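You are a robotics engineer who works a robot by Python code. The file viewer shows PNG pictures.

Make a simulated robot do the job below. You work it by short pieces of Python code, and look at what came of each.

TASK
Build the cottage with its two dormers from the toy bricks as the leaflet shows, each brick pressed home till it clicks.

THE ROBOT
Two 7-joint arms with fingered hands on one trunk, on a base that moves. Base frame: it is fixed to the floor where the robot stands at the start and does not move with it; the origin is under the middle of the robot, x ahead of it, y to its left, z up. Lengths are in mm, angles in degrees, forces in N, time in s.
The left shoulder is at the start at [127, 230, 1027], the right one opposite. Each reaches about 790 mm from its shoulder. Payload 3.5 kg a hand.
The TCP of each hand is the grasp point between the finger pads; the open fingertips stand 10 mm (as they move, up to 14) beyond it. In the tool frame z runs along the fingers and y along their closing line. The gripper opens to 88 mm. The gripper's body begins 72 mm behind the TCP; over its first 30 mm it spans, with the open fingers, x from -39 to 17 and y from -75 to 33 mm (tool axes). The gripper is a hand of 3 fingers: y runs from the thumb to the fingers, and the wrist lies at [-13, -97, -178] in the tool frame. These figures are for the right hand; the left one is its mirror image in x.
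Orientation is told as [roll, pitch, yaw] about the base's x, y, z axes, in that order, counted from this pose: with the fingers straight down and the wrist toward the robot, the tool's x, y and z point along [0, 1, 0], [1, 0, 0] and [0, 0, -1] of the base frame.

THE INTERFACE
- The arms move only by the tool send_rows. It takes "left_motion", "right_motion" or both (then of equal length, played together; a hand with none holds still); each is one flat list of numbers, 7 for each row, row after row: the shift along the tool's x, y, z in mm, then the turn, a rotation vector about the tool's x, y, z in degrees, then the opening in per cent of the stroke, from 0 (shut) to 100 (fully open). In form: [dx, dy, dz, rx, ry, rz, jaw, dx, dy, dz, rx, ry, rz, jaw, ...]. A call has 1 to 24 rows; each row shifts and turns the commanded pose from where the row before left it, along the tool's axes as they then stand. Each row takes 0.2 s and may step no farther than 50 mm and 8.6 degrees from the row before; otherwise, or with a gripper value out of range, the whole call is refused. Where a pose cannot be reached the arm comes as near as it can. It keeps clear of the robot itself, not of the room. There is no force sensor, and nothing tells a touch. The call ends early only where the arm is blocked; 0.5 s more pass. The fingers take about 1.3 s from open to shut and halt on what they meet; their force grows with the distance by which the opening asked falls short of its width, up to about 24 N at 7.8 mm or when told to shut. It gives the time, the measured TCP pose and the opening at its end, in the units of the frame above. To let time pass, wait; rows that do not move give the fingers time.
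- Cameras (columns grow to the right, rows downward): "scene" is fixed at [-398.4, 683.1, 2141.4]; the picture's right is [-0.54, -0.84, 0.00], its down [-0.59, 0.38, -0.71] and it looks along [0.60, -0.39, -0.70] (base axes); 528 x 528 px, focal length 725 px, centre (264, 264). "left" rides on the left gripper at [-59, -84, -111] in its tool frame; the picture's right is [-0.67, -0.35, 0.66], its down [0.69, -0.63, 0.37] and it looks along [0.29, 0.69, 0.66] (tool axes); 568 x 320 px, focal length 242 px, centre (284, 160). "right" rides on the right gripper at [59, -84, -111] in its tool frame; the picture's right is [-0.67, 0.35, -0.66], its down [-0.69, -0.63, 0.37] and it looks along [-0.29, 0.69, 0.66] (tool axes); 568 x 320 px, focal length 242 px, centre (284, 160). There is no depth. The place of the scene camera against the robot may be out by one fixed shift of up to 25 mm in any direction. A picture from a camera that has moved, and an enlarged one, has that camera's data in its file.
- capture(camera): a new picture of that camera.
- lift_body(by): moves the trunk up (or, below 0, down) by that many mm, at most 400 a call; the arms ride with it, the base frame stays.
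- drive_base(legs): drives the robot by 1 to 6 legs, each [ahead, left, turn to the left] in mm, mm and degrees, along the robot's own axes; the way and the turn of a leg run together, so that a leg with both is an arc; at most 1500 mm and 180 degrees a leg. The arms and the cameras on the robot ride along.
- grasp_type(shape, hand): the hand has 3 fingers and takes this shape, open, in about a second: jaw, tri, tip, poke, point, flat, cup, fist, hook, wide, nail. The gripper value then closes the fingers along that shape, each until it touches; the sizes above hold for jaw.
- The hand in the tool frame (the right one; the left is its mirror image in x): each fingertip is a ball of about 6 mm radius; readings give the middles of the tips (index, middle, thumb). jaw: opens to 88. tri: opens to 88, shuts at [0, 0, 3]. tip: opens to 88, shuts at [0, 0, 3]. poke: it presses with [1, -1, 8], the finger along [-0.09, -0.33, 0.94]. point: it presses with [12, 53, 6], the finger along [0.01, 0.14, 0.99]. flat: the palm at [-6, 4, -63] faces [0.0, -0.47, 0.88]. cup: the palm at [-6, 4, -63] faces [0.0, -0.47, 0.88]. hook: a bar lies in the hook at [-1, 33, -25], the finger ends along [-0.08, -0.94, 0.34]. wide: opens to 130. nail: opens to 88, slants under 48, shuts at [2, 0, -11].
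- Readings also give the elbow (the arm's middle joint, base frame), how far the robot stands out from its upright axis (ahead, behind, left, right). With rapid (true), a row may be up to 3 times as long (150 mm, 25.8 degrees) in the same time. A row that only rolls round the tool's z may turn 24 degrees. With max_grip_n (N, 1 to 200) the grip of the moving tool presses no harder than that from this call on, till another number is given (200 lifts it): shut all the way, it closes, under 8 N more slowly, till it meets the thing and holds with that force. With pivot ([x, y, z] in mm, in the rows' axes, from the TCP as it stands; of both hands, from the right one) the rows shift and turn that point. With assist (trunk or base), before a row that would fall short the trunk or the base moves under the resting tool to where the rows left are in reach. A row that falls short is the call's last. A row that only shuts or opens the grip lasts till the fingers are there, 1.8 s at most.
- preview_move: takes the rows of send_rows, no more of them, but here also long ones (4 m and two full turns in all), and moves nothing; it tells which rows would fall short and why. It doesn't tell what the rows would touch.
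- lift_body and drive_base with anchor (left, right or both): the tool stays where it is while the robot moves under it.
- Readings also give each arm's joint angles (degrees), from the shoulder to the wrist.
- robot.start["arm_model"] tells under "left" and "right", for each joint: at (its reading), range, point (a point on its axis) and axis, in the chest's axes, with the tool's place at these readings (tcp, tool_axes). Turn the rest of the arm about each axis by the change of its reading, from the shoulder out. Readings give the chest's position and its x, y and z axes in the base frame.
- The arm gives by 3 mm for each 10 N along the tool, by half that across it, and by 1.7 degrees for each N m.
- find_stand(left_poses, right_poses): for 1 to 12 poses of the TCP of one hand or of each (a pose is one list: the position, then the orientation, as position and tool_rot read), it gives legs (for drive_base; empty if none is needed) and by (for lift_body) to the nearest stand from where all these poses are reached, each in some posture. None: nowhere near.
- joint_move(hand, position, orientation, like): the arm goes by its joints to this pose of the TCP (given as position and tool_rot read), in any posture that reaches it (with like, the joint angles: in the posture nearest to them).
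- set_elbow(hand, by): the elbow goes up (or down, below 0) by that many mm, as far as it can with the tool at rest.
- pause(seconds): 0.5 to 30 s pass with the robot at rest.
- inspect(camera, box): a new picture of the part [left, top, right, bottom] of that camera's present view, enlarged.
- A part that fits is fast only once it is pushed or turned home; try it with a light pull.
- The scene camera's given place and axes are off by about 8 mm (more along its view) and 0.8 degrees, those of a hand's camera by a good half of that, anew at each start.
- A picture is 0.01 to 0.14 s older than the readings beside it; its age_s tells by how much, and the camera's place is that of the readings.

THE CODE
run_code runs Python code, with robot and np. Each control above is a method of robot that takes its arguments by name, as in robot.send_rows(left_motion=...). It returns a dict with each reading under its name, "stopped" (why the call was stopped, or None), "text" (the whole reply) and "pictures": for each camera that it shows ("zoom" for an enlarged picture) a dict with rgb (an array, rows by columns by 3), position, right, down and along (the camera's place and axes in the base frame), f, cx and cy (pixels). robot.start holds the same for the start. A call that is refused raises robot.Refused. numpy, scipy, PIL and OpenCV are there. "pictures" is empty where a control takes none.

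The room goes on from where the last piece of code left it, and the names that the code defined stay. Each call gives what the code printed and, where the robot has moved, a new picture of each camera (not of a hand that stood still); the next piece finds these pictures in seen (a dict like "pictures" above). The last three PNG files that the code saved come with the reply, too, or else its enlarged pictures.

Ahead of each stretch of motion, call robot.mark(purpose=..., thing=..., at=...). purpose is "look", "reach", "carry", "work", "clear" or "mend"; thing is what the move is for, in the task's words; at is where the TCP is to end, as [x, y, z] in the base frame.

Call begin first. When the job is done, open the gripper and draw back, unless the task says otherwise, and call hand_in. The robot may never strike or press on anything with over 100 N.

Request:
begin()

```text
The code runs in /workdir/runs/start0.
clock: 0.0
left_position: [473.1, 105.5, 1140.9]
left_tool_rot: [0.0, 0.1, 0.0]
left_gripper_width: 87.8
left_shape: jaw
left_fingertips: [[-5.3, 49.6, 2.0], [8.6, 50.2, 3.0], [0.4, -50.2, 0.6]]
left_joint angles: [147.1, 67.6, -73.4, 106.5, 141.4, -121.0, 113.7]
left_elbow: [306.2, 381.0, 1221.3]
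right_position: [437.0, -334.4, 1029.7]
right_tool_rot: [0.2, 0.2, 0.0]
right_gripper_width: 87.5
right_shape: jaw
right_fingertips: [[5.2, 48.4, 2.4], [-9.2, 50.4, 2.9], [-0.2, -49.2, 1.3]]
right_joint angles: [65.2, 132.9, -22.1, 126.8, 133.7, -71.7, 56.8]
right_elbow: [84.1, -478.2, 1178.9]
trunk travel left (down, up): [-100.0, 355.0]
robot x, y, heading: [-1.4, -3.8, -0.0]
stands out: [537.0, 241.0, 441.0, 557.0]
chest position: [71.6, -0.9, 1008.6]
chest axes: [[0.9451, 0.0002, -0.3269], [0.0, 1.0, 0.0007], [0.3269, -0.0007, 0.9451]]
at 0 s; pictures: scene, right, left
```

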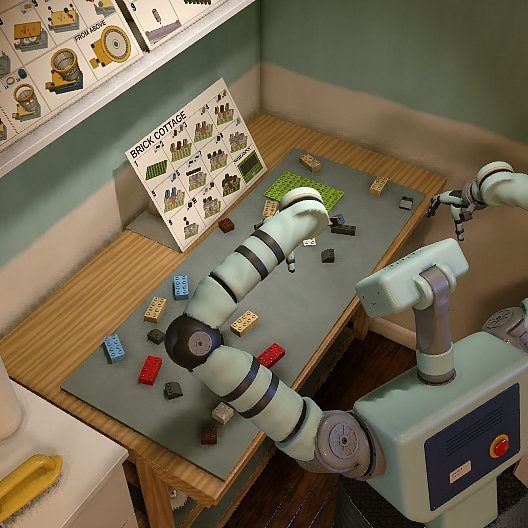

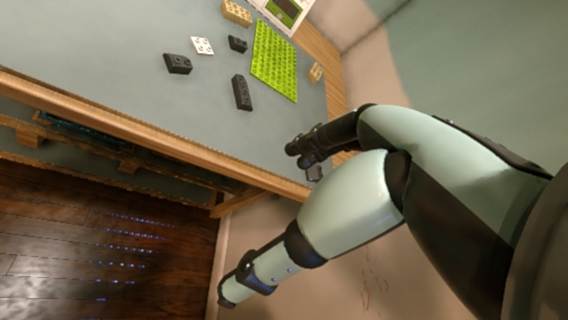

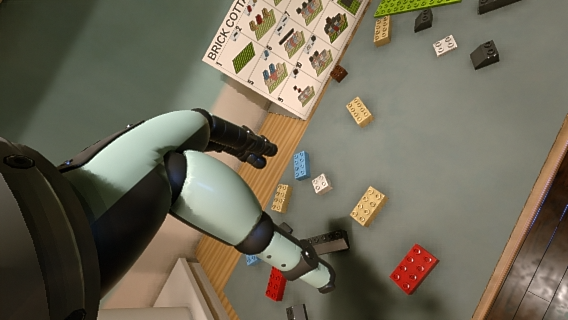

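```python
import numpy as np, cv2
from PIL import Image
print(robot.start.keys())
for k,v in robot.start['pictures'].items():
    print(k,{a:(b if a!='rgb' else b.shape) for a,b in v.items()})
print(robot.start['arm_model'])
r=robot.inspect(camera='scene',box=[120,70,280,260])
print(r['text'])
z=r['pictures']['zoom']; print({a:(b if a!='rgb' else b.shape) for a,b in z.items()})
```

```text
dict_keys(['stopped', 'text', 'clock', 'left_position', 'left_tool_rot', 'left_gripper_width', 'left_shape', 'left_fingertips', 'left_joint angles', 'left_elbow', 'right_position', 'right_tool_rot', 'right_gripper_width', 'right_shape', 'right_fingertips', 'right_joint angles', 'right_elbow', 'trunk travel left (down, up)', 'robot x, y, heading', 'stands out', 'chest position', 'chest axes', 'pictures', 'arm_model'])
scene {'position': array([-398.4,  683.1, 2141.4]), 'right': array([-0.5447, -0.8386,  0.    ]), 'down': array([-0.5868,  0.3811, -0.7144]), 'along': array([ 0.5991, -0.3892, -0.6997]), 'f': 725.3, 'cx': 264.0, 'cy': 264.0, 'age_s': 0.032, 'rgb': (528, 528, 3)}
right {'position': array([ 352.2, -275.6, 1139.4]), 'right': array([ 0.3484, -0.6724,  0.6532]), 'down': array([-0.6307, -0.6836, -0.3673]), 'along': array([ 0.6934, -0.284 , -0.6621]), 'f': 241.5, 'cx': 284.0, 'cy': 160.0, 'age_s': 0.054, 'rgb': (320, 568, 3)}
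left {'position': array([ 387.4,   49.6, 1250.6]), 'right': array([-0.3467, -0.6702, -0.6563]), 'down': array([-0.6309,  0.6844, -0.3655]), 'along': array([ 0.6941,  0.2873, -0.66  ]), 'f': 241.5, 'cx': 284.0, 'cy': 160.0, 'age_s': 0.042, 'rgb': (320, 568, 3)}
{'left': {'at': [147.1, 67.62, -73.42, 106.55, 141.45, -120.98, 113.75], 'range': [[-66.0, 170.0], [-23.0, 147.0], [-147.0, 147.0], [2.0, 144.0], [-164.0, 164.0], [-164.0, 164.0], [-172.0, 172.0]], 'point': [[36.2, 173.7, 0.2], [46.9, 230.3, 35.2], [77.9, 282.6, 102.0], [154.9, 381.2, 274.1], [170.8, 304.2, 329.2], [181.5, 120.9, 392.8], [227.2, 120.8, 362.3]], 'axis': [[0.0008, -0.9555, -0.2949], [-0.8415, -0.16, 0.5161], [-0.3435, -0.5789, -0.7396], [0.9255, -0.0748, -0.3713], [-0.0551, 0.9432, -0.3275], [-0.8565, 0.3478, -0.3813], [-0.8312, 0.0005, 0.556]], 'slides': [False, False, False, False, False, False, False], 'tcp': [331.6, 108.0, 256.9], 'tool_axes': [[-0.0004, 1.0, -0.0015], [0.9443, 0.0008, 0.3292], [0.3292, -0.0013, -0.9443]]}, 'right': {'at': [65.24, 132.94, -22.13, 126.85, 133.69, -71.74, 56.75], 'range': [[-66.0, 170.0], [-23.0, 147.0], [-147.0, 147.0], [2.0, 144.0], [-164.0, 164.0], [-164.0, 164.0], [-172.0, 172.0]], 'point': [[36.1, -172.3, 0.4], [54.1, -236.3, 11.6], [18.3, -309.1, 51.3], [-45.2, -477.6, 164.6], [30.2, -447.4, 215.7], [184.3, -345.6, 276.3], [230.0, -345.6, 245.7]], 'axis': [[-0.0013, -0.9551, 0.2962], [-0.4158, -0.2688, -0.8688], [-0.3963, -0.8063, 0.4392], [-0.6017, 0.5894, 0.5391], [0.7926, 0.5239, 0.3118], [0.8181, -0.4755, 0.3234], [0.831, -0.0003, -0.5562]], 'slides': [False, False, False, False, False, False, False], 'tcp': [334.3, -332.9, 140.3], 'tool_axes': [[0.0007, 1.0, 0.0005], [0.9443, -0.0009, 0.329], [0.329, 0.0002, -0.9443]]}}
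2.78 times; it has an f, cx and cy of its own
{'position': array([-398.4,  683.1, 2141.4]), 'right': array([-0.5447, -0.8386,  0.    ]), 'down': array([-0.5868,  0.3811, -0.7144]), 'along': array([ 0.5991, -0.3892, -0.6997]), 'f': 2015.7, 'cx': 441.9, 'cy': 539.1, 'age_s': 0.032, 'rgb': (528, 528, 3)}
at 0 s; pictures: 002_zoom.png
```

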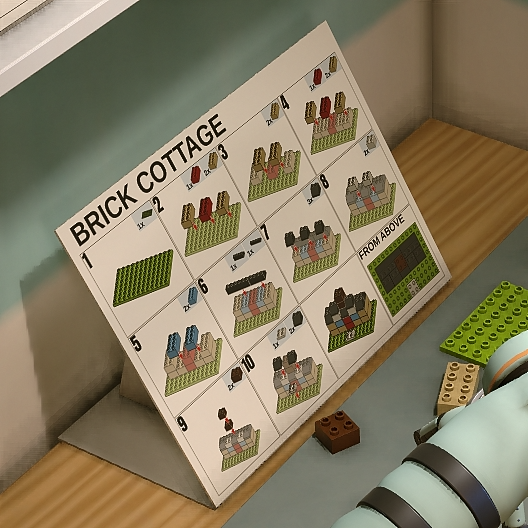

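```python
def zoom(cam,box):
    r=robot.inspect(camera=cam,box=[float(b) for b in box]); return r['pictures']['zoom']
def mosaic(cam,box,S=6,tile=None):
    # stitched enlargement: returns a picture dict at S times
    base=robot.capture(camera=cam)['pictures'][cam]
    H,W=base['rgb'].shape[:2]
    tw,th=W/6,H/6
    l,t,r_,b=box
    out=np.zeros((int((b-t)*S),int((r_-l)*S),3),np.uint8)
    f=base['f']*S; cx=(base['cx']-l)*S; cy=(base['cy']-t)*S
    nx=max(1,int(np.ceil((r_-l)/(tw-2)))); ny=max(1,int(np.ceil((b-t)/(th-2))))
    for j in range(ny):
        for i in range(nx):
            x0=min(l+i*(tw-2)-0.5,W-tw); y0=min(t+j*(th-2)-0.5,H-th); x0=max(x0,0); y0=max(y0,0)
            z=zoom(cam,[x0,y0,x0+tw,y0+th])
            s=f/z['f']
            # pixel-edge convention
            M=np.array([[s,0,cx-s*z['cx']+0.5*(s-1)],[0,s,cy-s*z['cy']+0.5*(s-1)]])
            w=cv2.warpAffine(z['rgb'],M,(out.shape[1],out.shape[0]),flags=cv2.INTER_CUBIC)
            m=cv2.warpAffine(np.ones(z['rgb'].shape[:2],np.uint8)*255,M,(out.shape[1],out.shape[0]),flags=cv2.INTER_LINEAR)>=255
            out[m]=w[m]
    d=dict(base); d.update(rgb=out,f=f,cx=cx,cy=cy)
    return d
def save(img,name):
    if isinstance(img,dict): img=img['rgb']
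    Image.fromarray(img).save(name)
L=mosaic('scene',[120,70,280,260])
save(L,'leaf.png'); print(L['rgb'].shape)
```

```text
(1140, 960, 3)
at 0 s; pictures: leaf.png
```

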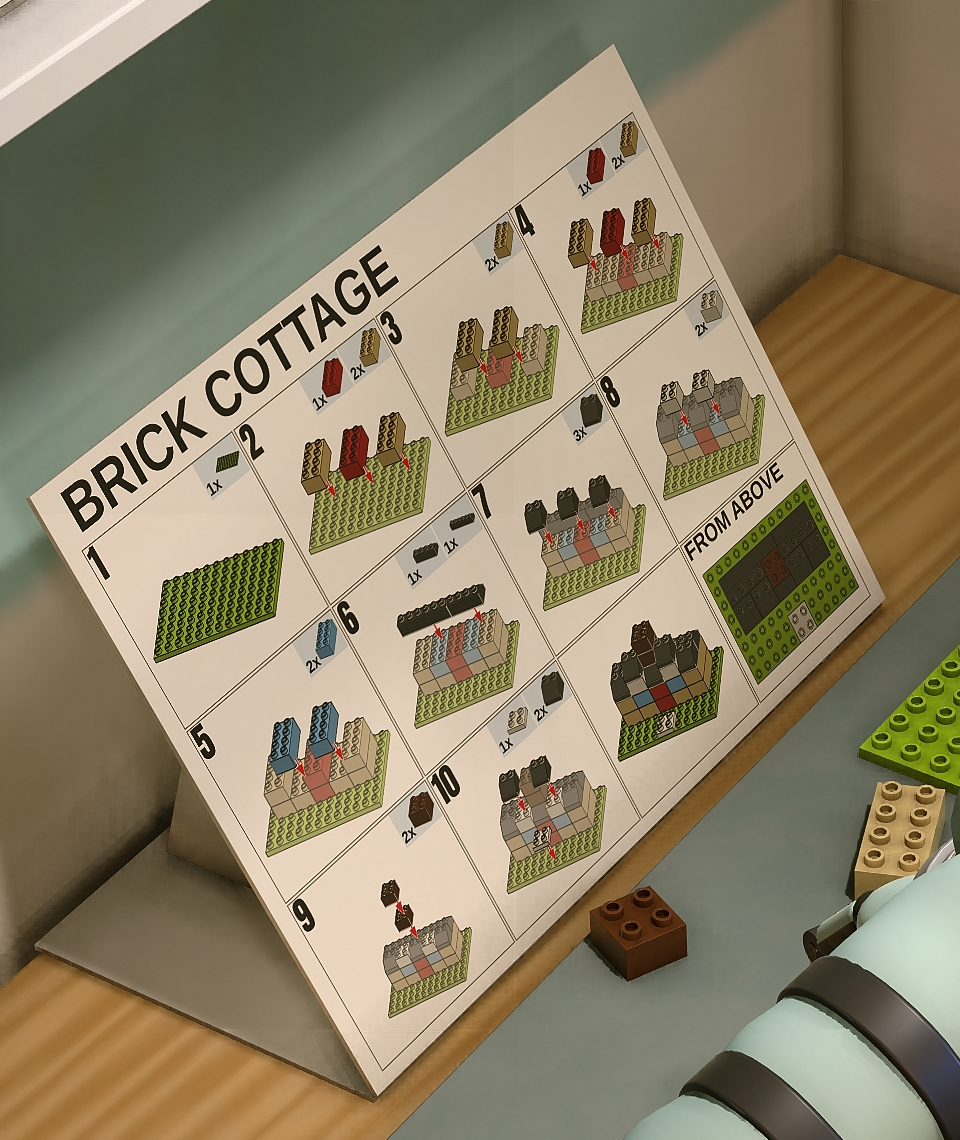

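```python
src=np.float32([[30,496],[613,44],[884,604],[377,1096]])
W_,H_=2400,1800
Hm=cv2.getPerspectiveTransform(src,np.float32([[0,0],[W_,0],[W_,H_],[0,H_]]))
R=cv2.warpPerspective(L['rgb'],Hm,(W_,H_),flags=cv2.INTER_CUBIC)
save(R[150:1300,:1250],'r1.png'); save(R[150:1300,1150:],'r2.png'); save(R[1200:,:],'r3.png')
```

```text
at 0 s; pictures: r1.png, r2.png
```

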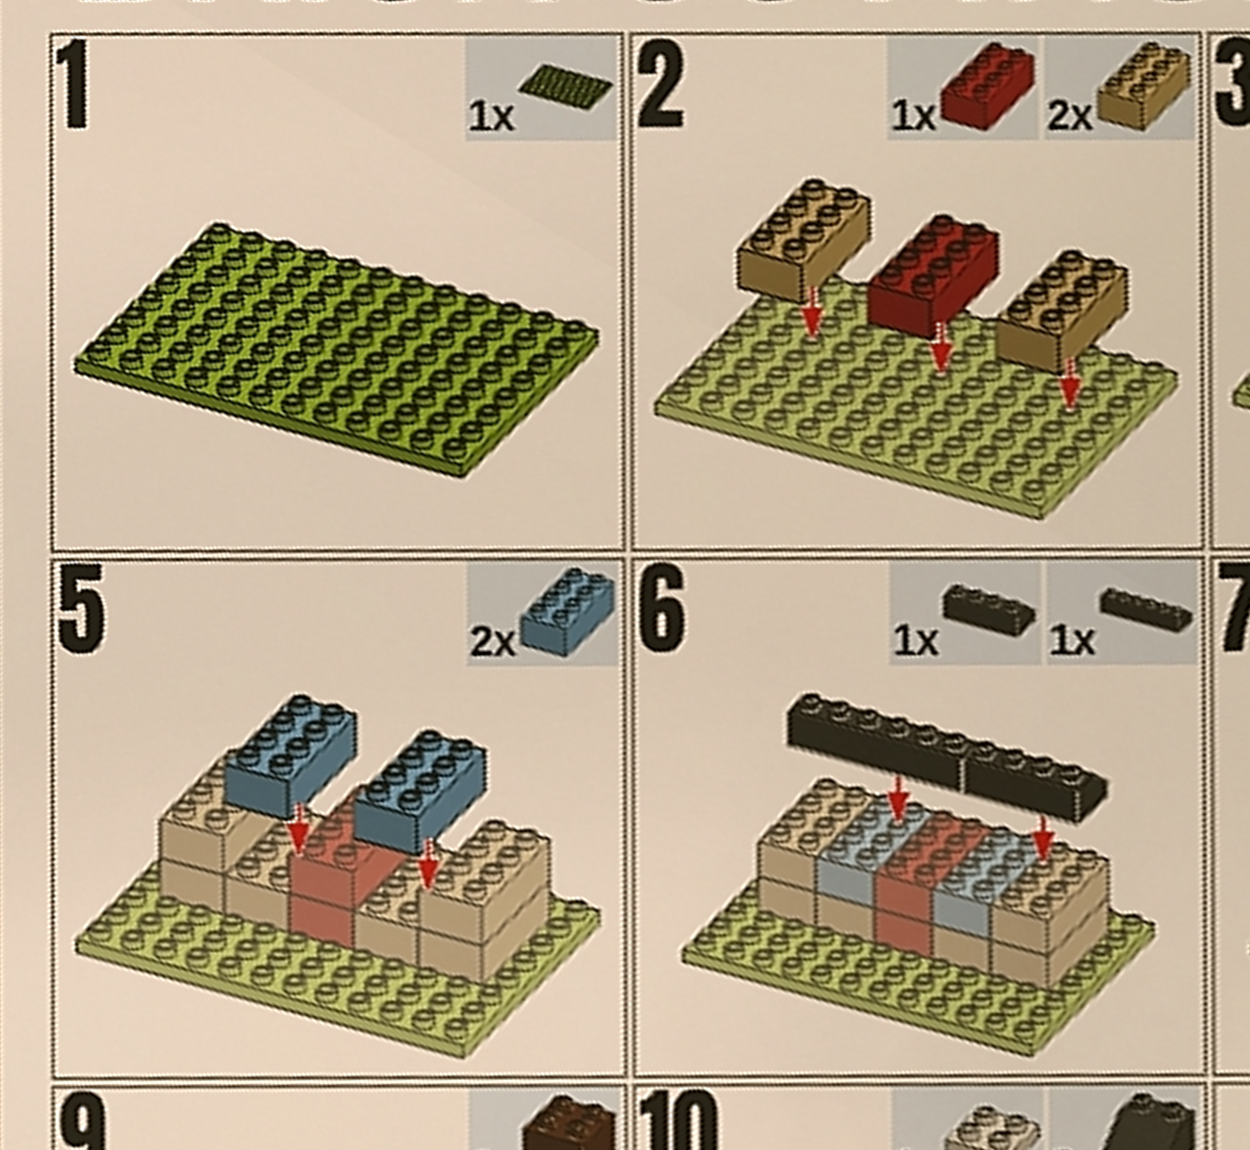

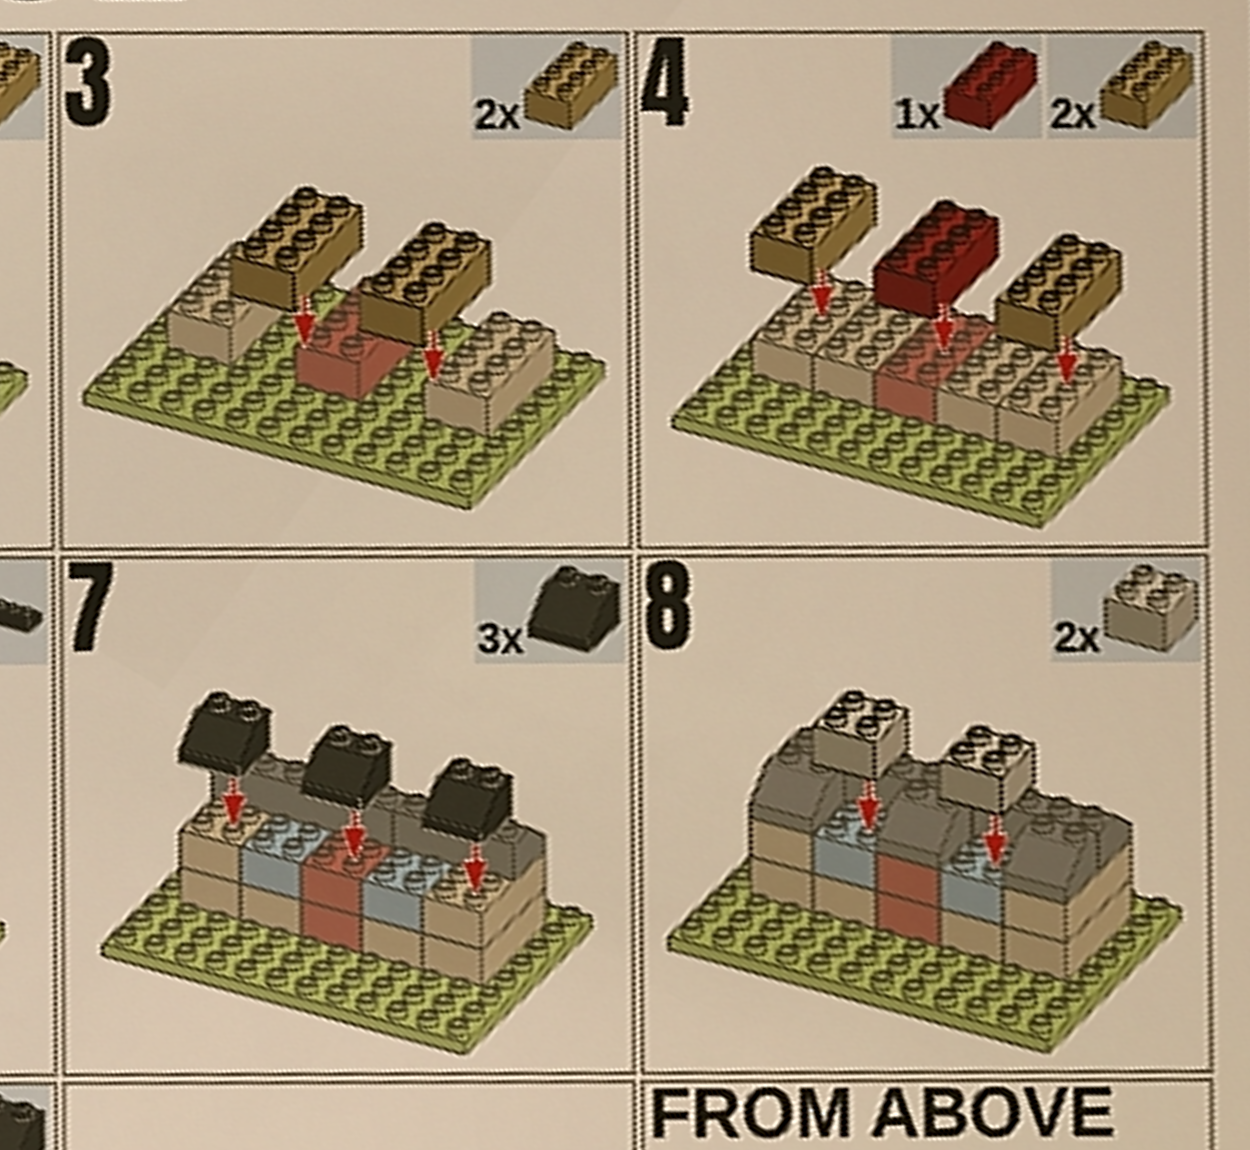

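```python
big=lambda im,s: cv2.resize(im,None,fx=s,fy=s,interpolation=cv2.INTER_CUBIC)
save(big(R[1210:1780,40:1220],1.3),'r1.png'); save(big(R[1210:1780,1190:2380],1.4),'r2.png')
```

```text
at 0 s; pictures: r1.png, r2.png
```

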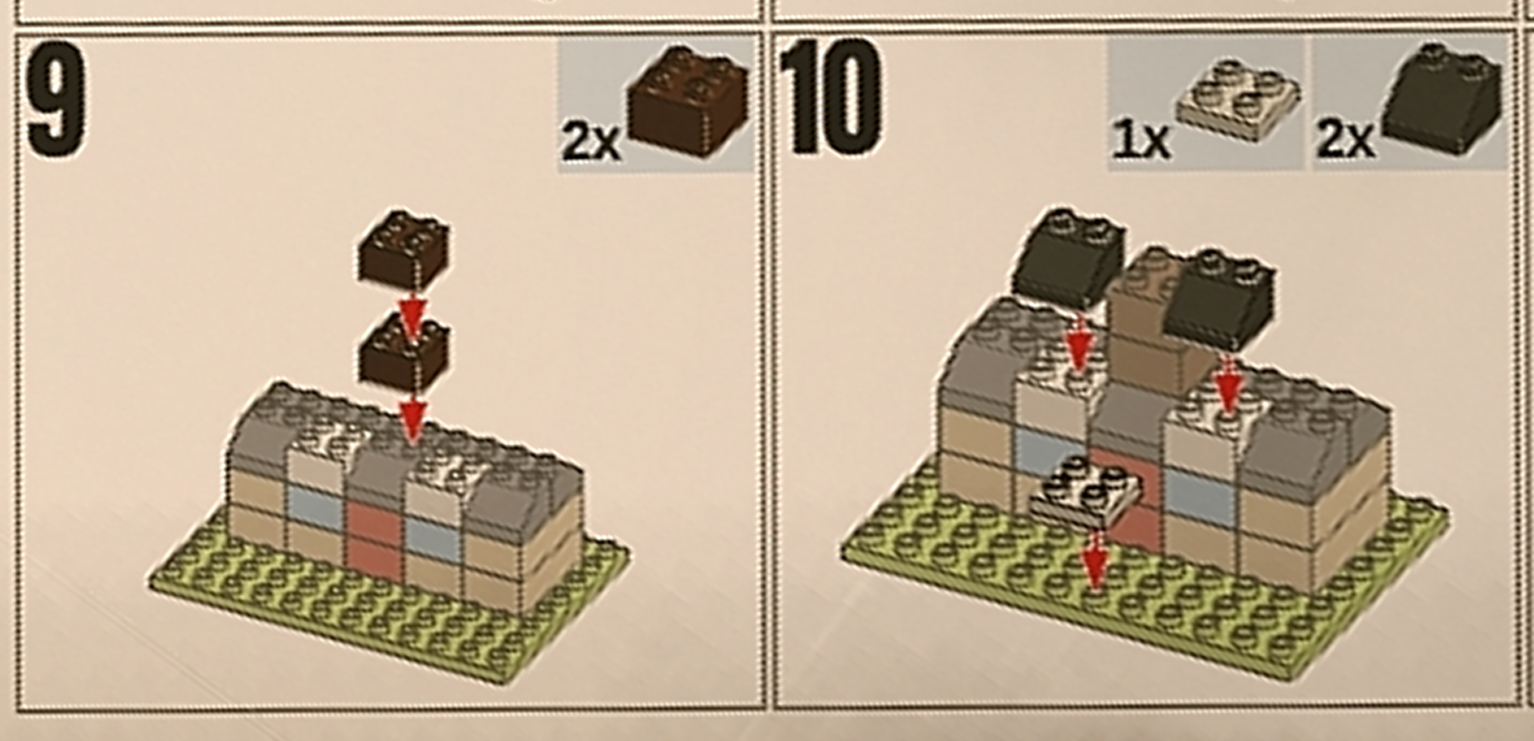

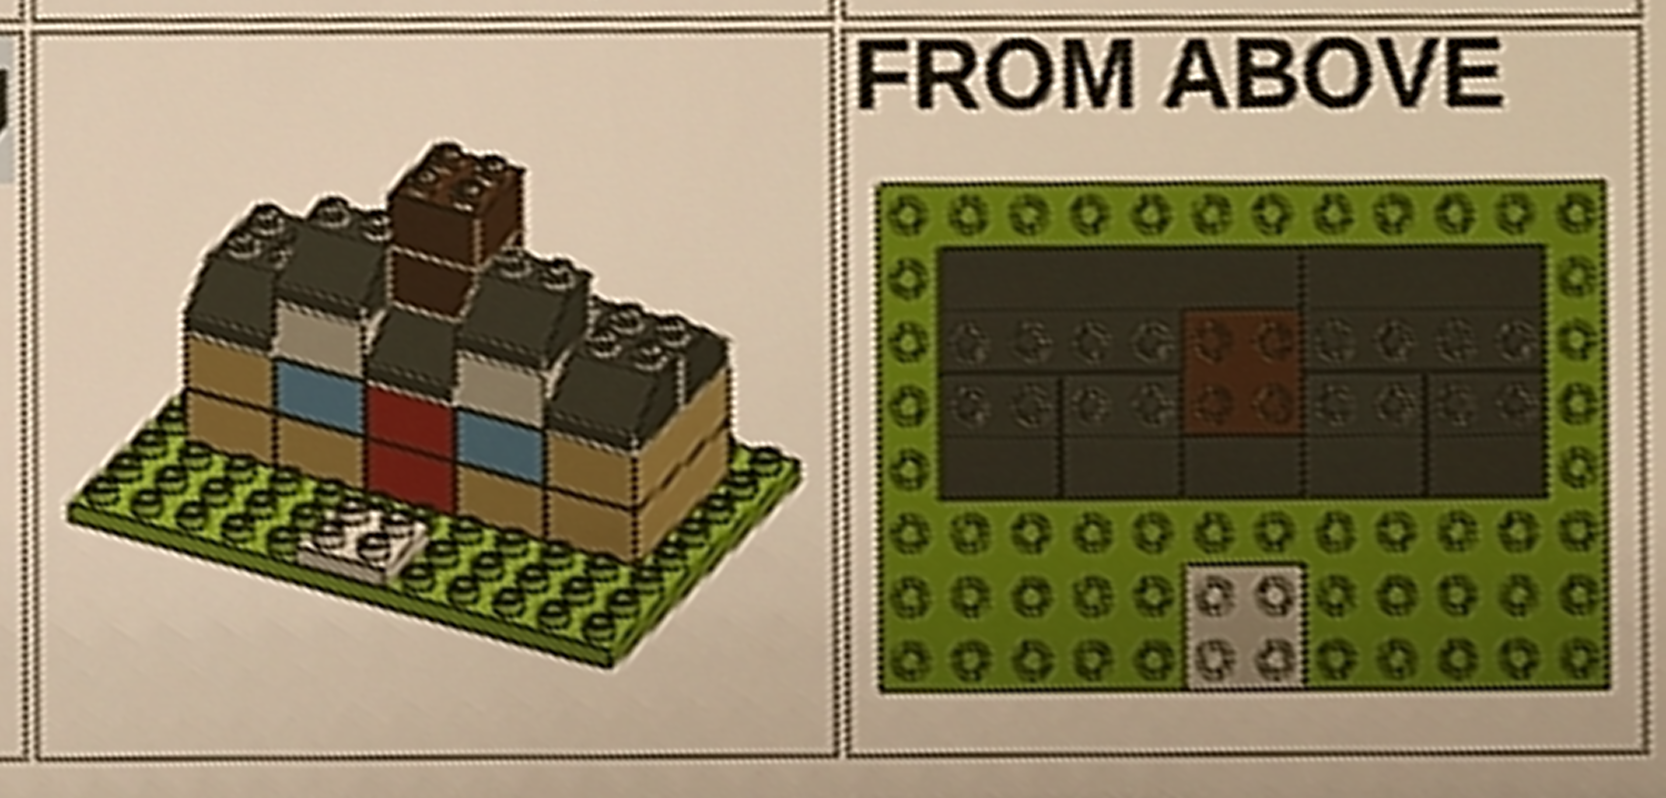

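```python
T1=mosaic('scene',[215,140,430,290]); save(T1,'t1.png')
T2=mosaic('scene',[90,260,300,455]); save(T2,'t2.png')
```

```text
at 0 s; pictures: t1.png, t2.png
```

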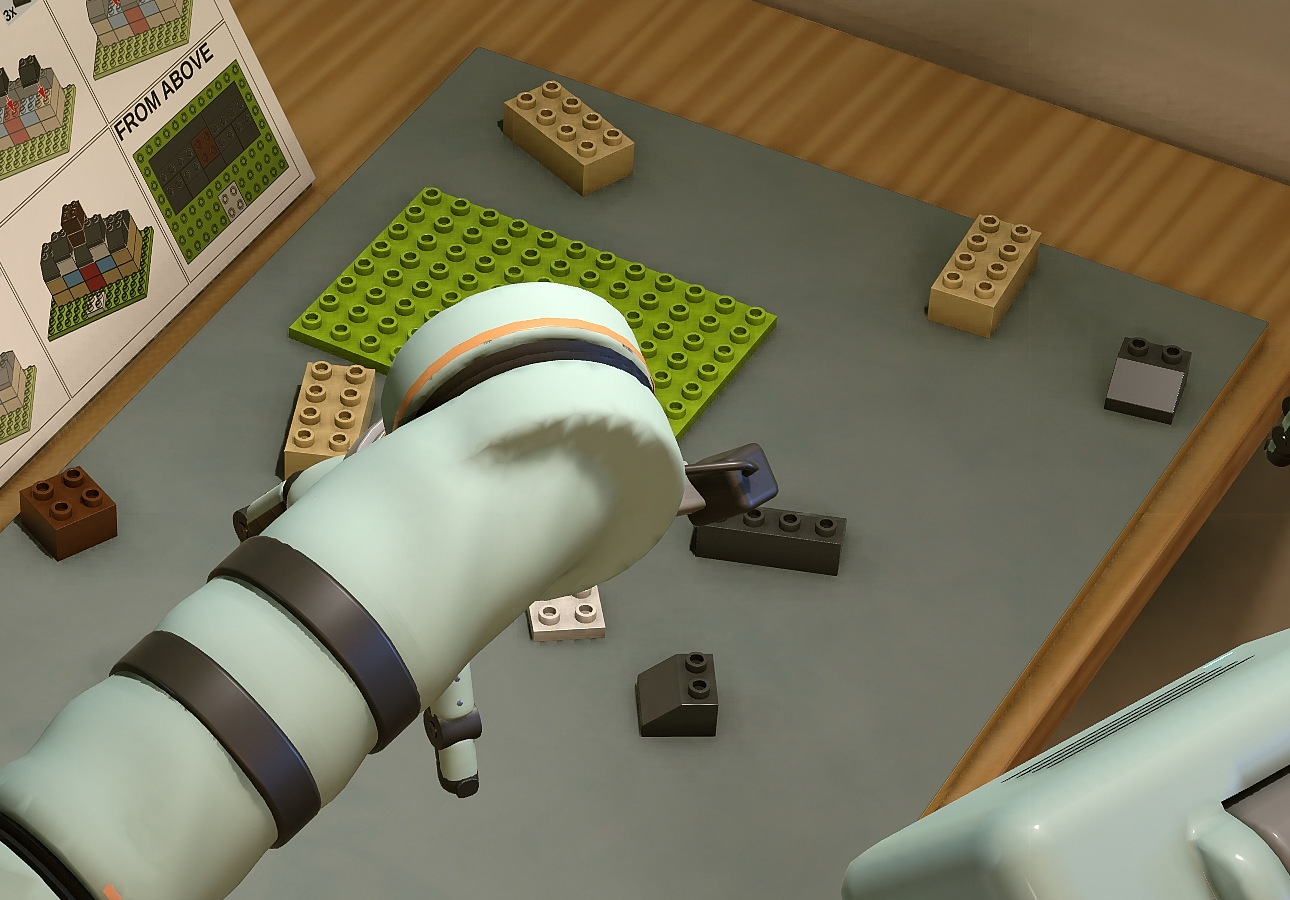

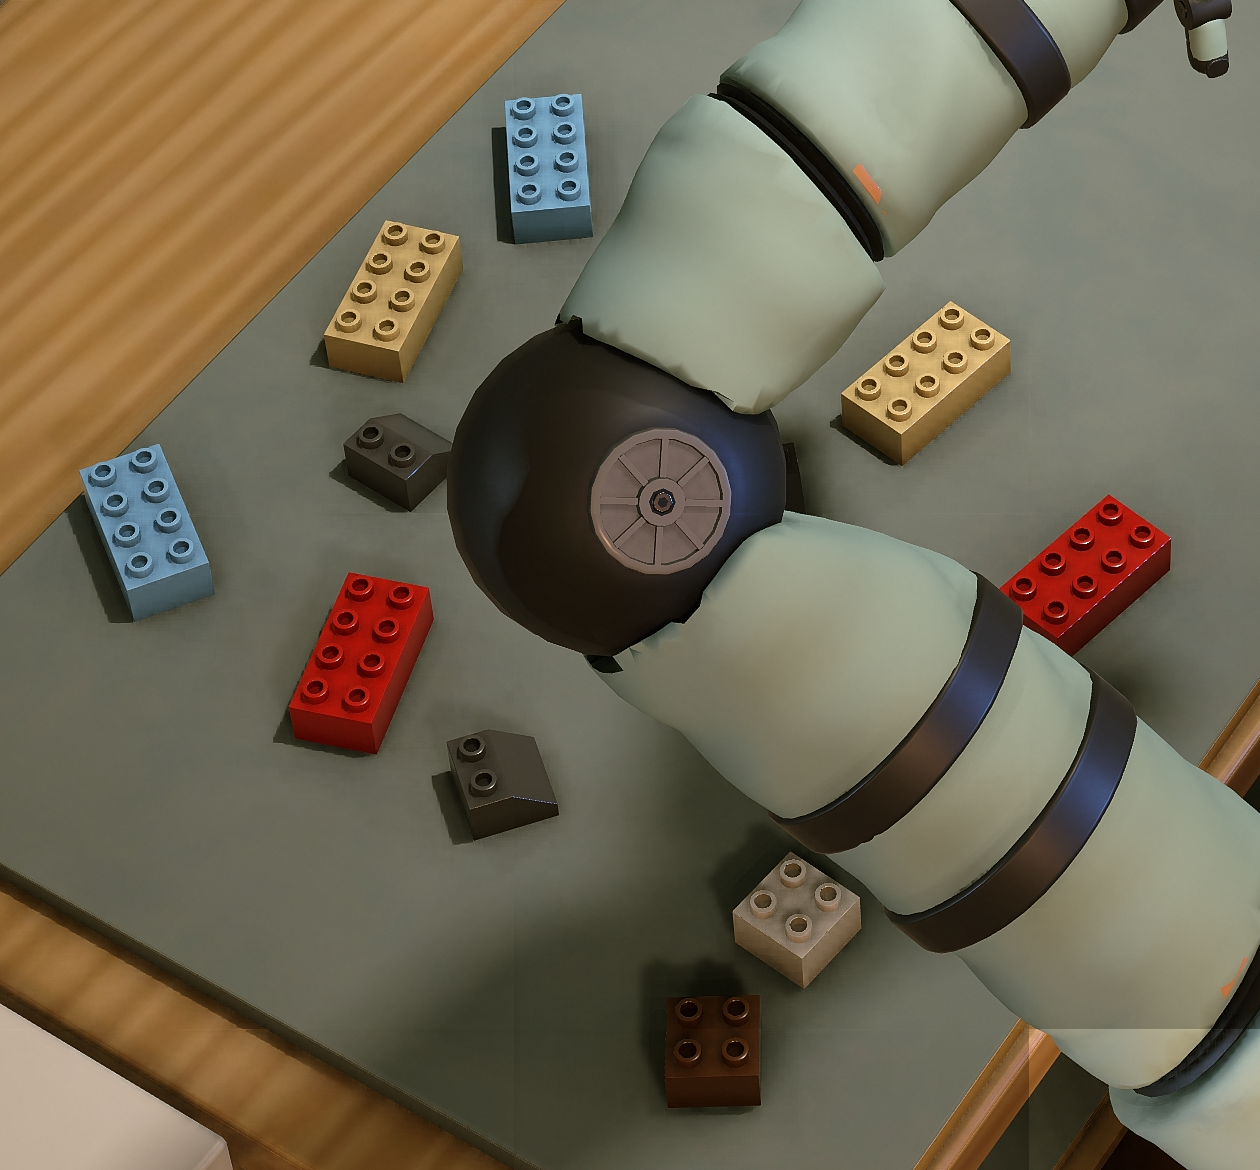

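```python
L0=mosaic('left',[225,0,568,320],S=4); save(L0,'l0.png')
R0=mosaic('right',[140,0,350,190],S=6); save(R0,'r0.png')
```

```text
at 0 s; pictures: l0.png, r0.png
```

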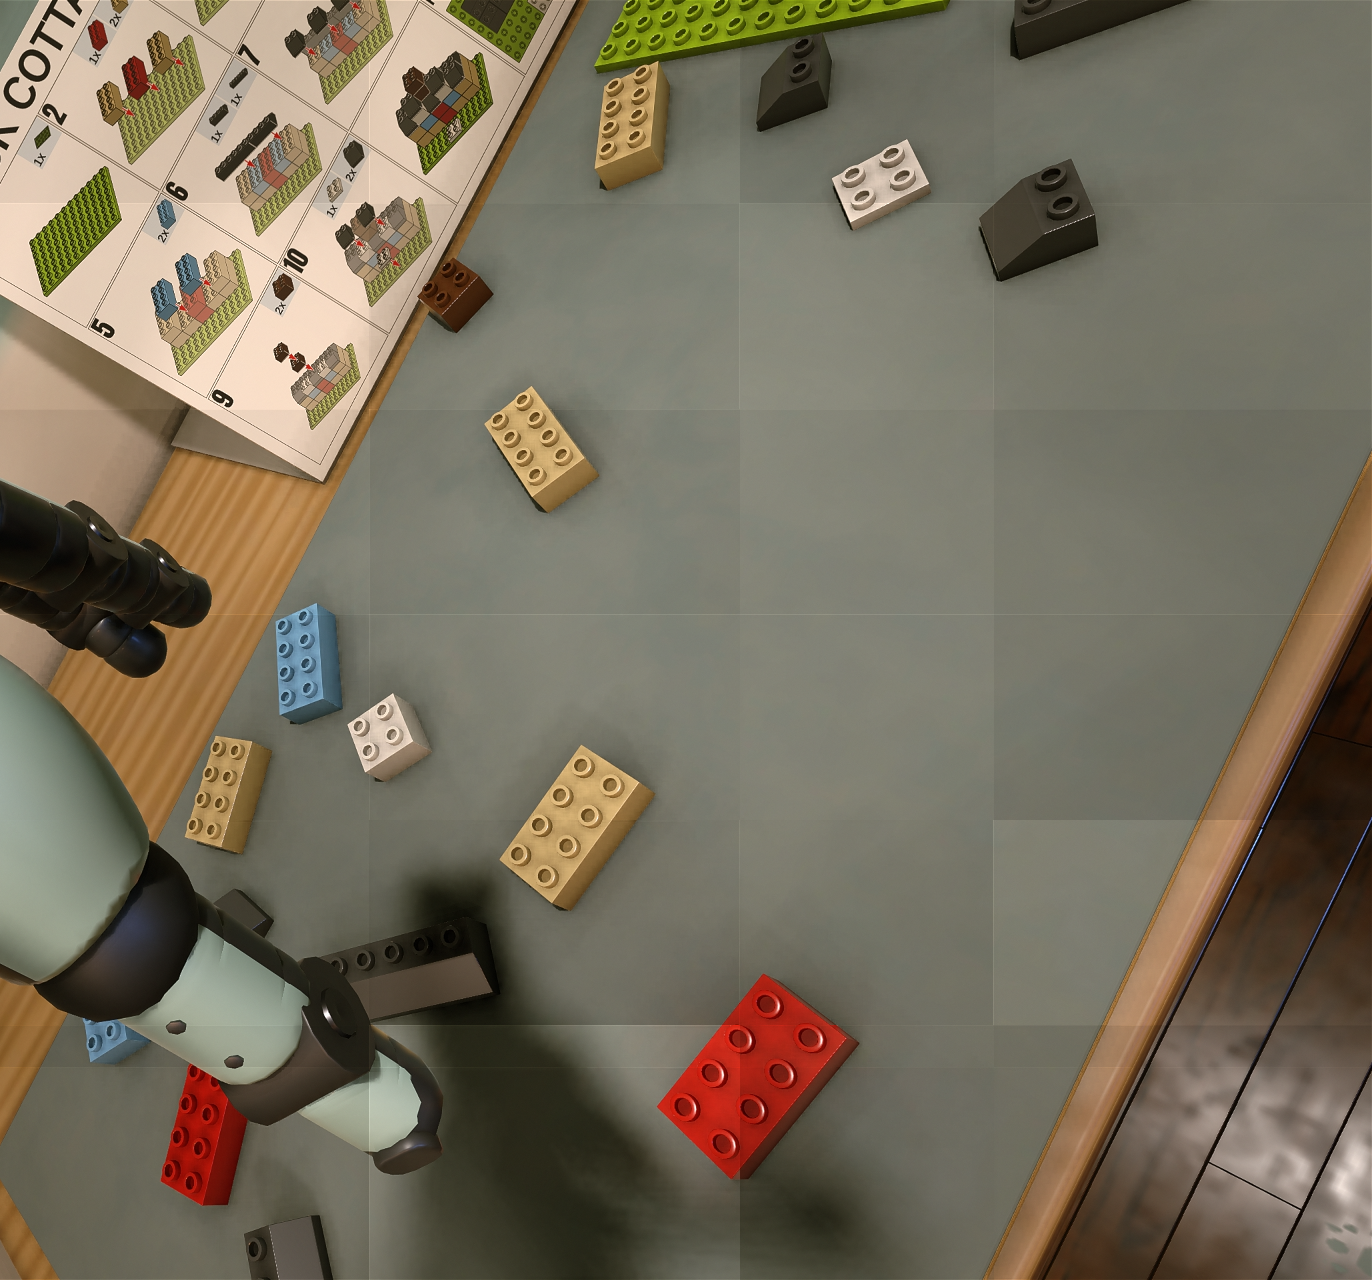

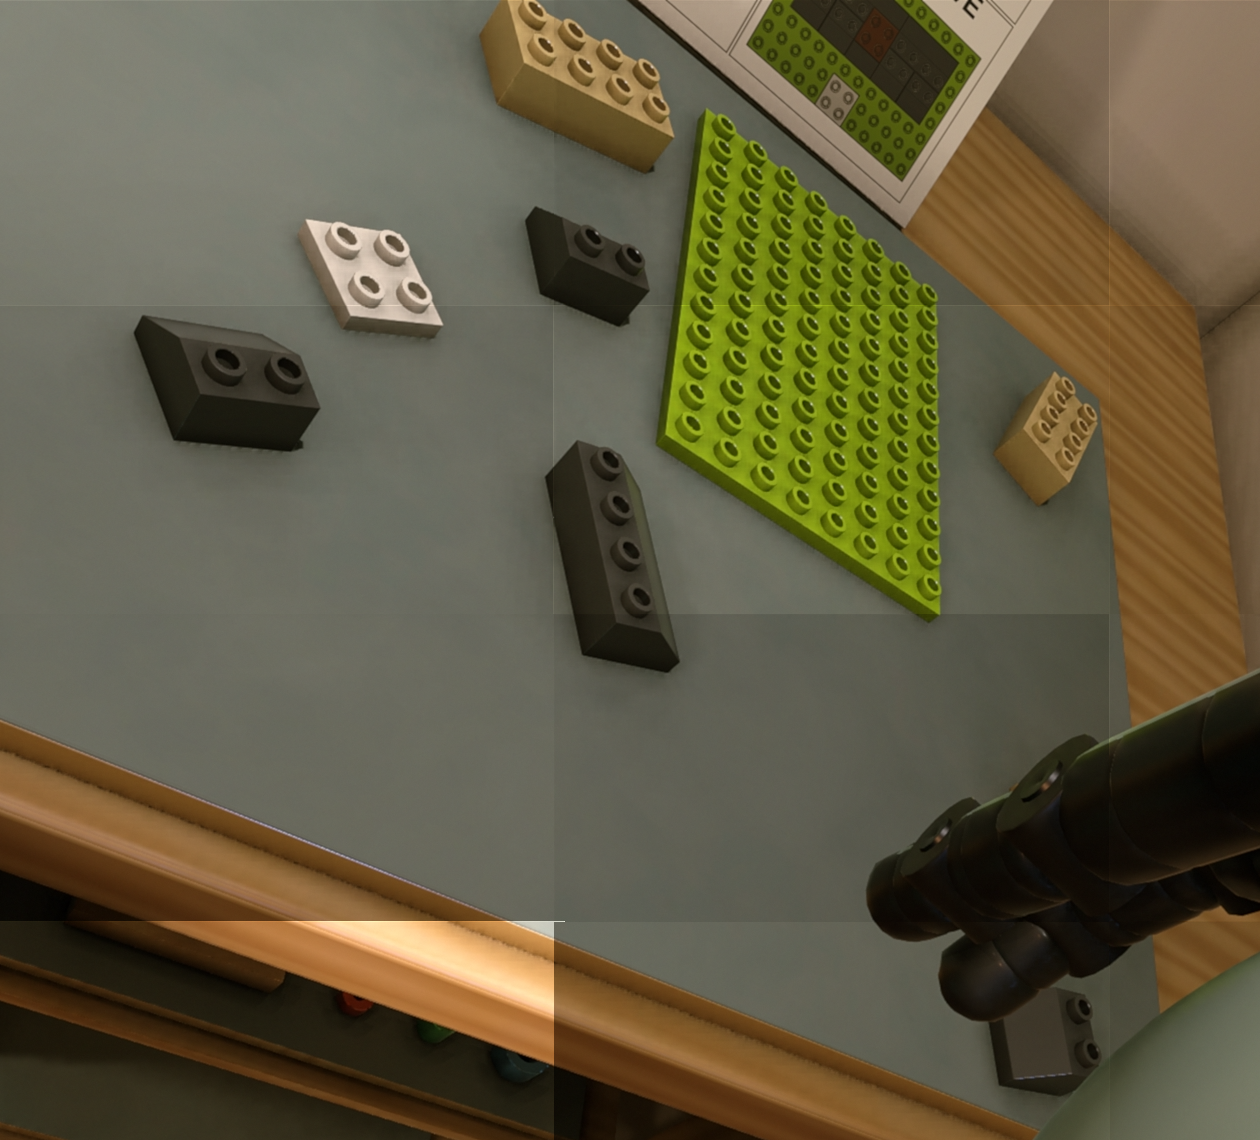

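```python
from scipy.spatial.transform import Rotation as Rot
from scipy.optimize import least_squares
np.set_printoptions(precision=2,suppress=True,linewidth=160)
def camR(p):
    M=np.array([p['right'],p['down'],p['along']]).T
    u,_,vt=np.linalg.svd(M); return u@vt
def ray(p,uv):
    d=camR(p)@np.array([(uv[0]-p['cx'])/p['f'],(uv[1]-p['cy'])/p['f'],1]); return np.array(p['position'],float),d/np.linalg.norm(d)
def tri(*obs):
    A=np.zeros((3,3));b=np.zeros(3);rs=[ray(p,uv) for p,uv in obs]
    for o,d in rs:
        P=np.eye(3)-np.outer(d,d);A+=P;b+=P@o
    X=np.linalg.solve(A,b)
    return X,[np.linalg.norm(np.cross(X-o,d)) for o,d in rs]
def onz(p,uv,z):
    o,d=ray(p,uv); return o+d*(z-o[2])/d[2]
print(tri((L0,(611,50)),(R0,(725,125))))
for a,b in [((861,197),(344,238)),((903,177),(368,287)),((852,175),(393,244)),((894,152),(416,293)),((1063,204),(225,362)),((1051,176),(287,371)),((606,149),(532,11)),((636,136),(543,46)),((646,73),(658,105)),((617,86),(648,72))]:
    print(tri((L0,a),(R0,b)))
print('scene-right')
for a,b in [((311,319),(725,125)),((431,194),(929,293)),((756,314),(931,586)),((1138,345),(1080,1005)),((826,525),(640,598))]:
    print(tri((T1,a),(R0,b)))
print('scene-left')
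for a,b in [((951,316),(582,765)),((898,406),(546,876)),((1110,511),(767,1003)),((523,106),(283,625)),((314,688),(170,1169))]:
    print(tri((T2,a),(L0,b)))
```

```text
(array([ 935.  , -176.75,  848.43]), [np.float64(1.1744237894158978), np.float64(1.1744237894158038)])
(array([ 720.5 , -152.55,  844.63]), [np.float64(2.407266902248707), np.float64(2.407266902248974)])
(array([ 712.7 , -166.99,  844.55]), [np.float64(2.0011080688271234), np.float64(2.001108068827227)])
(array([ 733.91, -160.  ,  845.13]), [np.float64(1.9290362257253784), np.float64(1.929036225725346)])
(array([ 725.66, -174.92,  845.71]), [np.float64(2.1392641155135053), np.float64(2.139264115513547)])
(array([ 639.37, -171.16,  855.98]), [np.float64(2.373966359765927), np.float64(2.373966359765945)])
(array([ 652.9 , -179.74,  855.74]), [np.float64(2.188979023669335), np.float64(2.1889790236694577)])
(array([ 859.11, -119.78,  859.77]), [np.float64(2.238796194308423), np.float64(2.238796194308386)])
(array([ 847.59, -131.85,  860.53]), [np.float64(1.9367323362006217), np.float64(1.9367323362004067)])
(array([ 879.78, -164.38,  860.86]), [np.float64(0.9012131321056577), np.float64(0.9012131321058237)])
(array([ 891.29, -152.8 ,  860.39]), [np.float64(1.173529493295937), np.float64(1.1735294932961362)])
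scene-right
(array([ 921.18, -182.49,  861.72]), [np.float64(7.56237774719759), np.float64(7.562377747197755)])
(array([ 967.52, -279.98,  862.52]), [np.float64(9.158158474808573), np.float64(9.15815847480863)])
(array([ 803.86, -350.75,  869.56]), [np.float64(8.072876602023713), np.float64(8.072876602023937)])
(array([ 662.29, -452.18,  902.22]), [np.float64(8.836686068050534), np.float64(8.83668606805015)])
(array([ 660.23, -280.31,  885.16]), [np.float64(4.135514073274713), np.float64(4.135514073274797)])
scene-left
(array([572.89, 100.56, 879.97]), [np.float64(6.161788099238278), np.float64(6.161788099238299)])
(array([548.47, 140.2 , 875.5 ]), [np.float64(6.325939194523342), np.float64(6.325939194523421)])
(array([466.87, 101.66, 870.41]), [np.float64(9.497320155061347), np.float64(9.497320155061347)])
(array([762.19, 182.96, 875.32]), [np.float64(0.630933166400811), np.float64(0.6309331664012062)])
(array([558.63, 382.56, 862.65]), [np.float64(5.582504636778806), np.float64(5.582504636778857)])
at 0 s; pictures: none, as the robot has not moved
```

```python
P=16.0; HB=19.2; HP=6.4; HS=3.6
# clicks: object -> list of (view, uv, (i,j))
V={'T1':T1,'T2':T2,'L0':L0,'R0':R0}; CAM={'T1':0,'T2':0,'L0':1,'R0':2}
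def q(v,pts,idx): return [(v,p,i) for p,i in zip(pts,idx)]
c4=[(1.5,.5),(1.5,-.5),(-1.5,.5),(-1.5,-.5)]; c2=[(.5,.5),(.5,-.5),(-.5,.5),(-.5,-.5)]; s2=[(.5,0),(-.5,0)]
CL={
'plate':q('T1',[(311,319),(431,194),(756,314)],[(5.5,3.5),(5.5,-3.5),(-5.5,-3.5)])+q('R0',[(725,125),(929,293),(931,586),(690,425)],[(5.5,3.5),(5.5,-3.5),(-5.5,-3.5),(-5.5,3.5)])+q('L0',[(611,50)],[(5.5,3.5)]),
'tanA':q('T1',[(526,99),(551,88),(586,147),(612,136)],c4)+q('R0',[(1066,386),(1088,413),(1044,427),(1068,455)],c4),
'tanB':q('T1',[(988,221),(1021,231),(952,278),(985,289)],c4),
'tanC':q('T1',[(321,370),(356,373),(304,435),(339,439)],c4)+q('L0',[(617,86),(646,73),(606,149),(636,136)],c4)+q('R0',[(648,72),(658,105),(532,11),(543,46)],c4),
'tanD':q('L0',[(499,419),(523,399),(535,475),(561,454)],c4),
'tanE':q('T2',[(951,316),(982,336),(868,386),(898,406)],c4)+q('L0',[(582,765),(611,784),(519,854),(546,876)],c4),
'tanF':q('T2',[(395,232),(432,240),(348,319),(386,328)],c4)+q('L0',[(218,747),(236,750),(195,825),(213,829)],c4),
'red1':q('T2',[(1110,511),(1142,533),(1023,586),(1056,609)],c4)+q('L0',[(767,1003),(810,1038),(684,1106),(723,1143)],c4),
'red2':q('T2',[(360,586),(401,595),(314,688),(356,697)],c4)+q('L0',[(170,1169),(190,1182)],c4[2:]),
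'blue1':q('T2',[(523,106),(562,103),(529,191),(568,187)],c4)+q('L0',[(283,625),(304,616),(286,696),(308,688)],c4),
'blue2':q('T2',[(103,472),(143,458),(139,563),(180,548)],c4),
'brown1':q('T1',[(72,475),(92,495),(43,489),(61,509)],c2)+q('L0',[(449,266),(460,276),(429,289),(440,299)],c2),
'brown2':q('T2',[(688,1009),(736,1009),(687,1049),(735,1049)],c2),
'white1':q('L0',[(360,726),(384,710),(369,750),(393,734)],c2),
'white2':q('T2',[(792,871),(827,894),(762,901),(798,925)],c2),
'wplate':q('L0',[(852,175),(894,152),(861,197),(903,177)],c2)+q('R0',[(393,244),(416,293),(344,238),(368,287)],c2)+q('T1',[(548,613),(585,611)],c2[2:]),
's1':q('T1',[(1138,345),(1173,351)],s2)+q('R0',[(1080,1005),(1088,1051)],s2),
's2':q('T1',[(696,661),(699,688)],s2)+q('L0',[(1051,176),(1063,204)],s2)+q('R0',[(287,371),(225,362)],s2),
's3':q('L0',[(802,46),(799,69)],s2)+q('R0',[(632,257),(590,238)],s2),
's4':q('T2',[(371,434),(402,453)],s2),
's5':q('T2',[(471,746),(483,780)],s2),
'sl4':q('T1',[(754,517),(790,521),(826,525)],[(.5,0),(-.5,0),(-1.5,0)])+q('R0',[(608,460),(618,505),(628,550),(640,598)],[(1.5,0),(.5,0),(-.5,0),(-1.5,0)]),
'sl6':q('L0',[(450,935),(421,943),(393,951),(364,959),(338,966)],[(-2.5,0),(-1.5,0),(-.5,0),(.5,0),(1.5,0)]),
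}
names=list(CL)
def rz(a):
    c,s=np.cos(np.radians(a)),np.sin(np.radians(a)); return np.array([[c,-s,0],[s,c,0],[0,0,1.]])
x0=[]
for n in names:
    v=CL[n][0][0]; cs=[c for c in CL[n] if c[0]==v]
    Wp=np.array([onz(V[v],c[1],858)[:2] for c in cs]); Lp=np.array([c[2] for c in cs])*P
    a=(Wp-Wp.mean(0))@[1,1j]; b=(Lp-Lp.mean(0))@[1,1j]; yaw=np.degrees(np.angle((a*b.conj()).sum()))
    c=Wp.mean(0)-(rz(yaw)[:2,:2]@Lp.mean(0)); x0+= [c[0],c[1],yaw]
def proj(p,X,corr=None):
    Rm=camR(p); o=np.array(p['position'],float)
    if corr is not None:
        o=o+Rm@corr[:3]; Rm=Rm@Rot.from_rotvec(np.radians(corr[3:6])).as_matrix()
    Y=(np.asarray(X)-o)@Rm
    return np.stack([p['cx']+p['f']*Y[...,0]/Y[...,2],p['cy']+p['f']*Y[...,1]/Y[...,2]],-1)
def res(x,show=False):
    cc=x[:18].reshape(3,6); zt,pp,hb,hpl,hwp=x[18:23]; ob=x[23:].reshape(-1,3); r=[]
    for n,o in zip(names,ob):
        h=hpl if n=='plate' else hwp if n=='wplate' else hb
        rr=[]
        for v,uv,ij in CL[n]:
            X=np.array([o[0],o[1],zt+h+HS])+rz(o[2])@[ij[0]*pp,ij[1]*pp,0]
            rr+=list(proj(V[v],X,cc[CAM[v]])-uv)
        if show: print(n,o,np.abs(rr).max().round(1))
        r+=rr
    r+=list(cc[0]/[18,18,22,.8,.8,.8])+list(cc[1]/[3,3,3,.4,.4,.4])+list(cc[2]/[3,3,3,.4,.4,.4])+[(hb-1.2*pp)*10,(hpl-6.4)/3,(hwp-6.4)/3]
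    return np.array(r)
sol=least_squares(res,np.r_[np.zeros(18),835,16,19.2,6.4,6.4,x0],loss='soft_l1',f_scale=1.5)
print(sol.x[:18].reshape(3,6),sol.x[18:23]); _=res(sol.x,True)
```

```text
[[-23.26   3.74   4.47  -0.07   0.05   0.08]
 [  0.75   1.65  -5.07  -0.09  -0.4   -0.24]
 [  0.49  -1.83   4.01  -0.38   0.55   0.21]] [829.03  16.15  19.38   6.3    6.54]
plate [ 900.77 -270.86   25.4 ] 2.3
tanA [1005.77 -365.9     2.22] 1.6
tanB [ 808.43 -468.49  -59.97] 1.3
tanC [ 886.66 -146.16  -43.3 ] 3.2
tanD [756.65  20.88 -10.04] 0.7
tanE [578.14 129.99 -74.03] 1.1
tanF [730.67 285.14 -49.1 ] 0.9
red1 [462.54 132.61 -75.57] 1.1
red2 [576.6  377.04 -47.02] 1.2
blue1 [761.71 198.7  -25.66] 0.8
blue2 [676.97 417.75  -8.18] 0.7
brown1 [900.48 -14.08 -89.18] 2.0
brown2 [362.44 350.6  -31.94] 0.9
white1 [682.02 180.85 -10.17] 0.4
white2 [392.53 299.7  -70.58] 0.5
wplate [ 732.02 -167.59  -28.1 ] 2.2
s1 [ 711.09 -488.89   37.66] 1.3
s2 [ 651.68 -179.25  -32.59] 1.1
s3 [ 812.15 -200.51  -46.04] 0.8
s4 [655.51 325.19  20.5 ] 0.1
s5 [504.13 365.91 -12.18] 0.3
sl4 [ 714.38 -267.46   45.57] 1.6
sl6 [584.25 240.11  68.36] 1.6
at 0 s; pictures: none, as the robot has not moved
```

```python
cc=sol.x[:18].reshape(3,6); ZT=sol.x[18]; OB={n:o.copy() for n,o in zip(names,sol.x[23:].reshape(-1,3))}
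def corrected(p,corr):
    Rm=camR(p); o=np.array(p['position'],float)+Rm@corr[:3]; Rm=Rm@Rot.from_rotvec(np.radians(corr[3:6])).as_matrix()
    d=dict(p); d.update(position=o,right=Rm[:,0],down=Rm[:,1],along=Rm[:,2]); return d
S0=robot.start['pictures']['scene']; Sc=corrected(S0,cc[0])
for nm,uv in dict(matFR=(295,148),matNR=(426,194),matNL=(226,481),matFL=(61,387),tabNL=(215,501),tabNR=(446,177),tabFR=(263,113),tabFL=(10,375),leafL=(183,253),leafR=(267,171)).items():
    print(nm,onz(Sc,uv,ZT))
def topview(p,z,xr,yr,s=1.0,flags=cv2.INTER_LINEAR):
    ys=np.arange(yr[1],yr[0],-1/s); xs=np.arange(xr[1],xr[0],-1/s)
    Y,X=np.meshgrid(ys,xs); uv=proj(p,np.stack([X,Y,np.full_like(X,z)],-1))-0.5
    return cv2.remap(p['rgb'],uv[...,0].astype(np.float32),uv[...,1].astype(np.float32),flags)
tv=topview(Sc,ZT,(-200,1250),(-800,800),0.7)
for n,o in OB.items():
    cv2.putText(tv,n,(int((800-o[1])*.7),int((1250-o[0])*.7)),0,0.45,(255,255,0),1)
cv2.circle(tv,(int(800*.7),int(1250*.7)),5,(255,0,0),-1)
save(tv,'tv.png')
print(robot.start['text'])
```

```text
matFR [1103.66 -381.53  829.03]
matNR [ 715.96 -566.5   829.03]
matNL [259.26 371.99 829.03]
matFL [650.39 558.97 829.03]
tabNL [234.63 411.49 829.03]
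tabNR [ 743.11 -669.1   829.03]
tabFR [1320.6  -405.4   829.03]
tabFL [743.14 641.71 829.03]
leafL [879.6  130.71 829.03]
leafR [1053.68 -245.88  829.03]
clock: 0.0
left_position: [473.1, 105.5, 1140.9]
left_tool_rot: [0.0, 0.1, 0.0]
left_gripper_width: 87.8
left_shape: jaw
left_fingertips: [[-5.3, 49.6, 2.0], [8.6, 50.2, 3.0], [0.4, -50.2, 0.6]]
left_joint angles: [147.1, 67.6, -73.4, 106.5, 141.4, -121.0, 113.7]
left_elbow: [306.2, 381.0, 1221.3]
right_position: [437.0, -334.4, 1029.7]
right_tool_rot: [0.2, 0.2, 0.0]
right_gripper_width: 87.5
right_shape: jaw
right_fingertips: [[5.2, 48.4, 2.4], [-9.2, 50.4, 2.9], [-0.2, -49.2, 1.3]]
right_joint angles: [65.2, 132.9, -22.1, 126.8, 133.7, -71.7, 56.8]
right_elbow: [84.1, -478.2, 1178.9]
trunk travel left (down, up): [-100.0, 355.0]
robot x, y, heading: [-1.4, -3.8, -0.0]
stands out: [537.0, 241.0, 441.0, 557.0]
chest position: [71.6, -0.9, 1008.6]
chest axes: [[0.9451, 0.0002, -0.3269], [0.0, 1.0, 0.0007], [0.3269, -0.0007, 0.9451]]
at 0 s; pictures: tv.png
```

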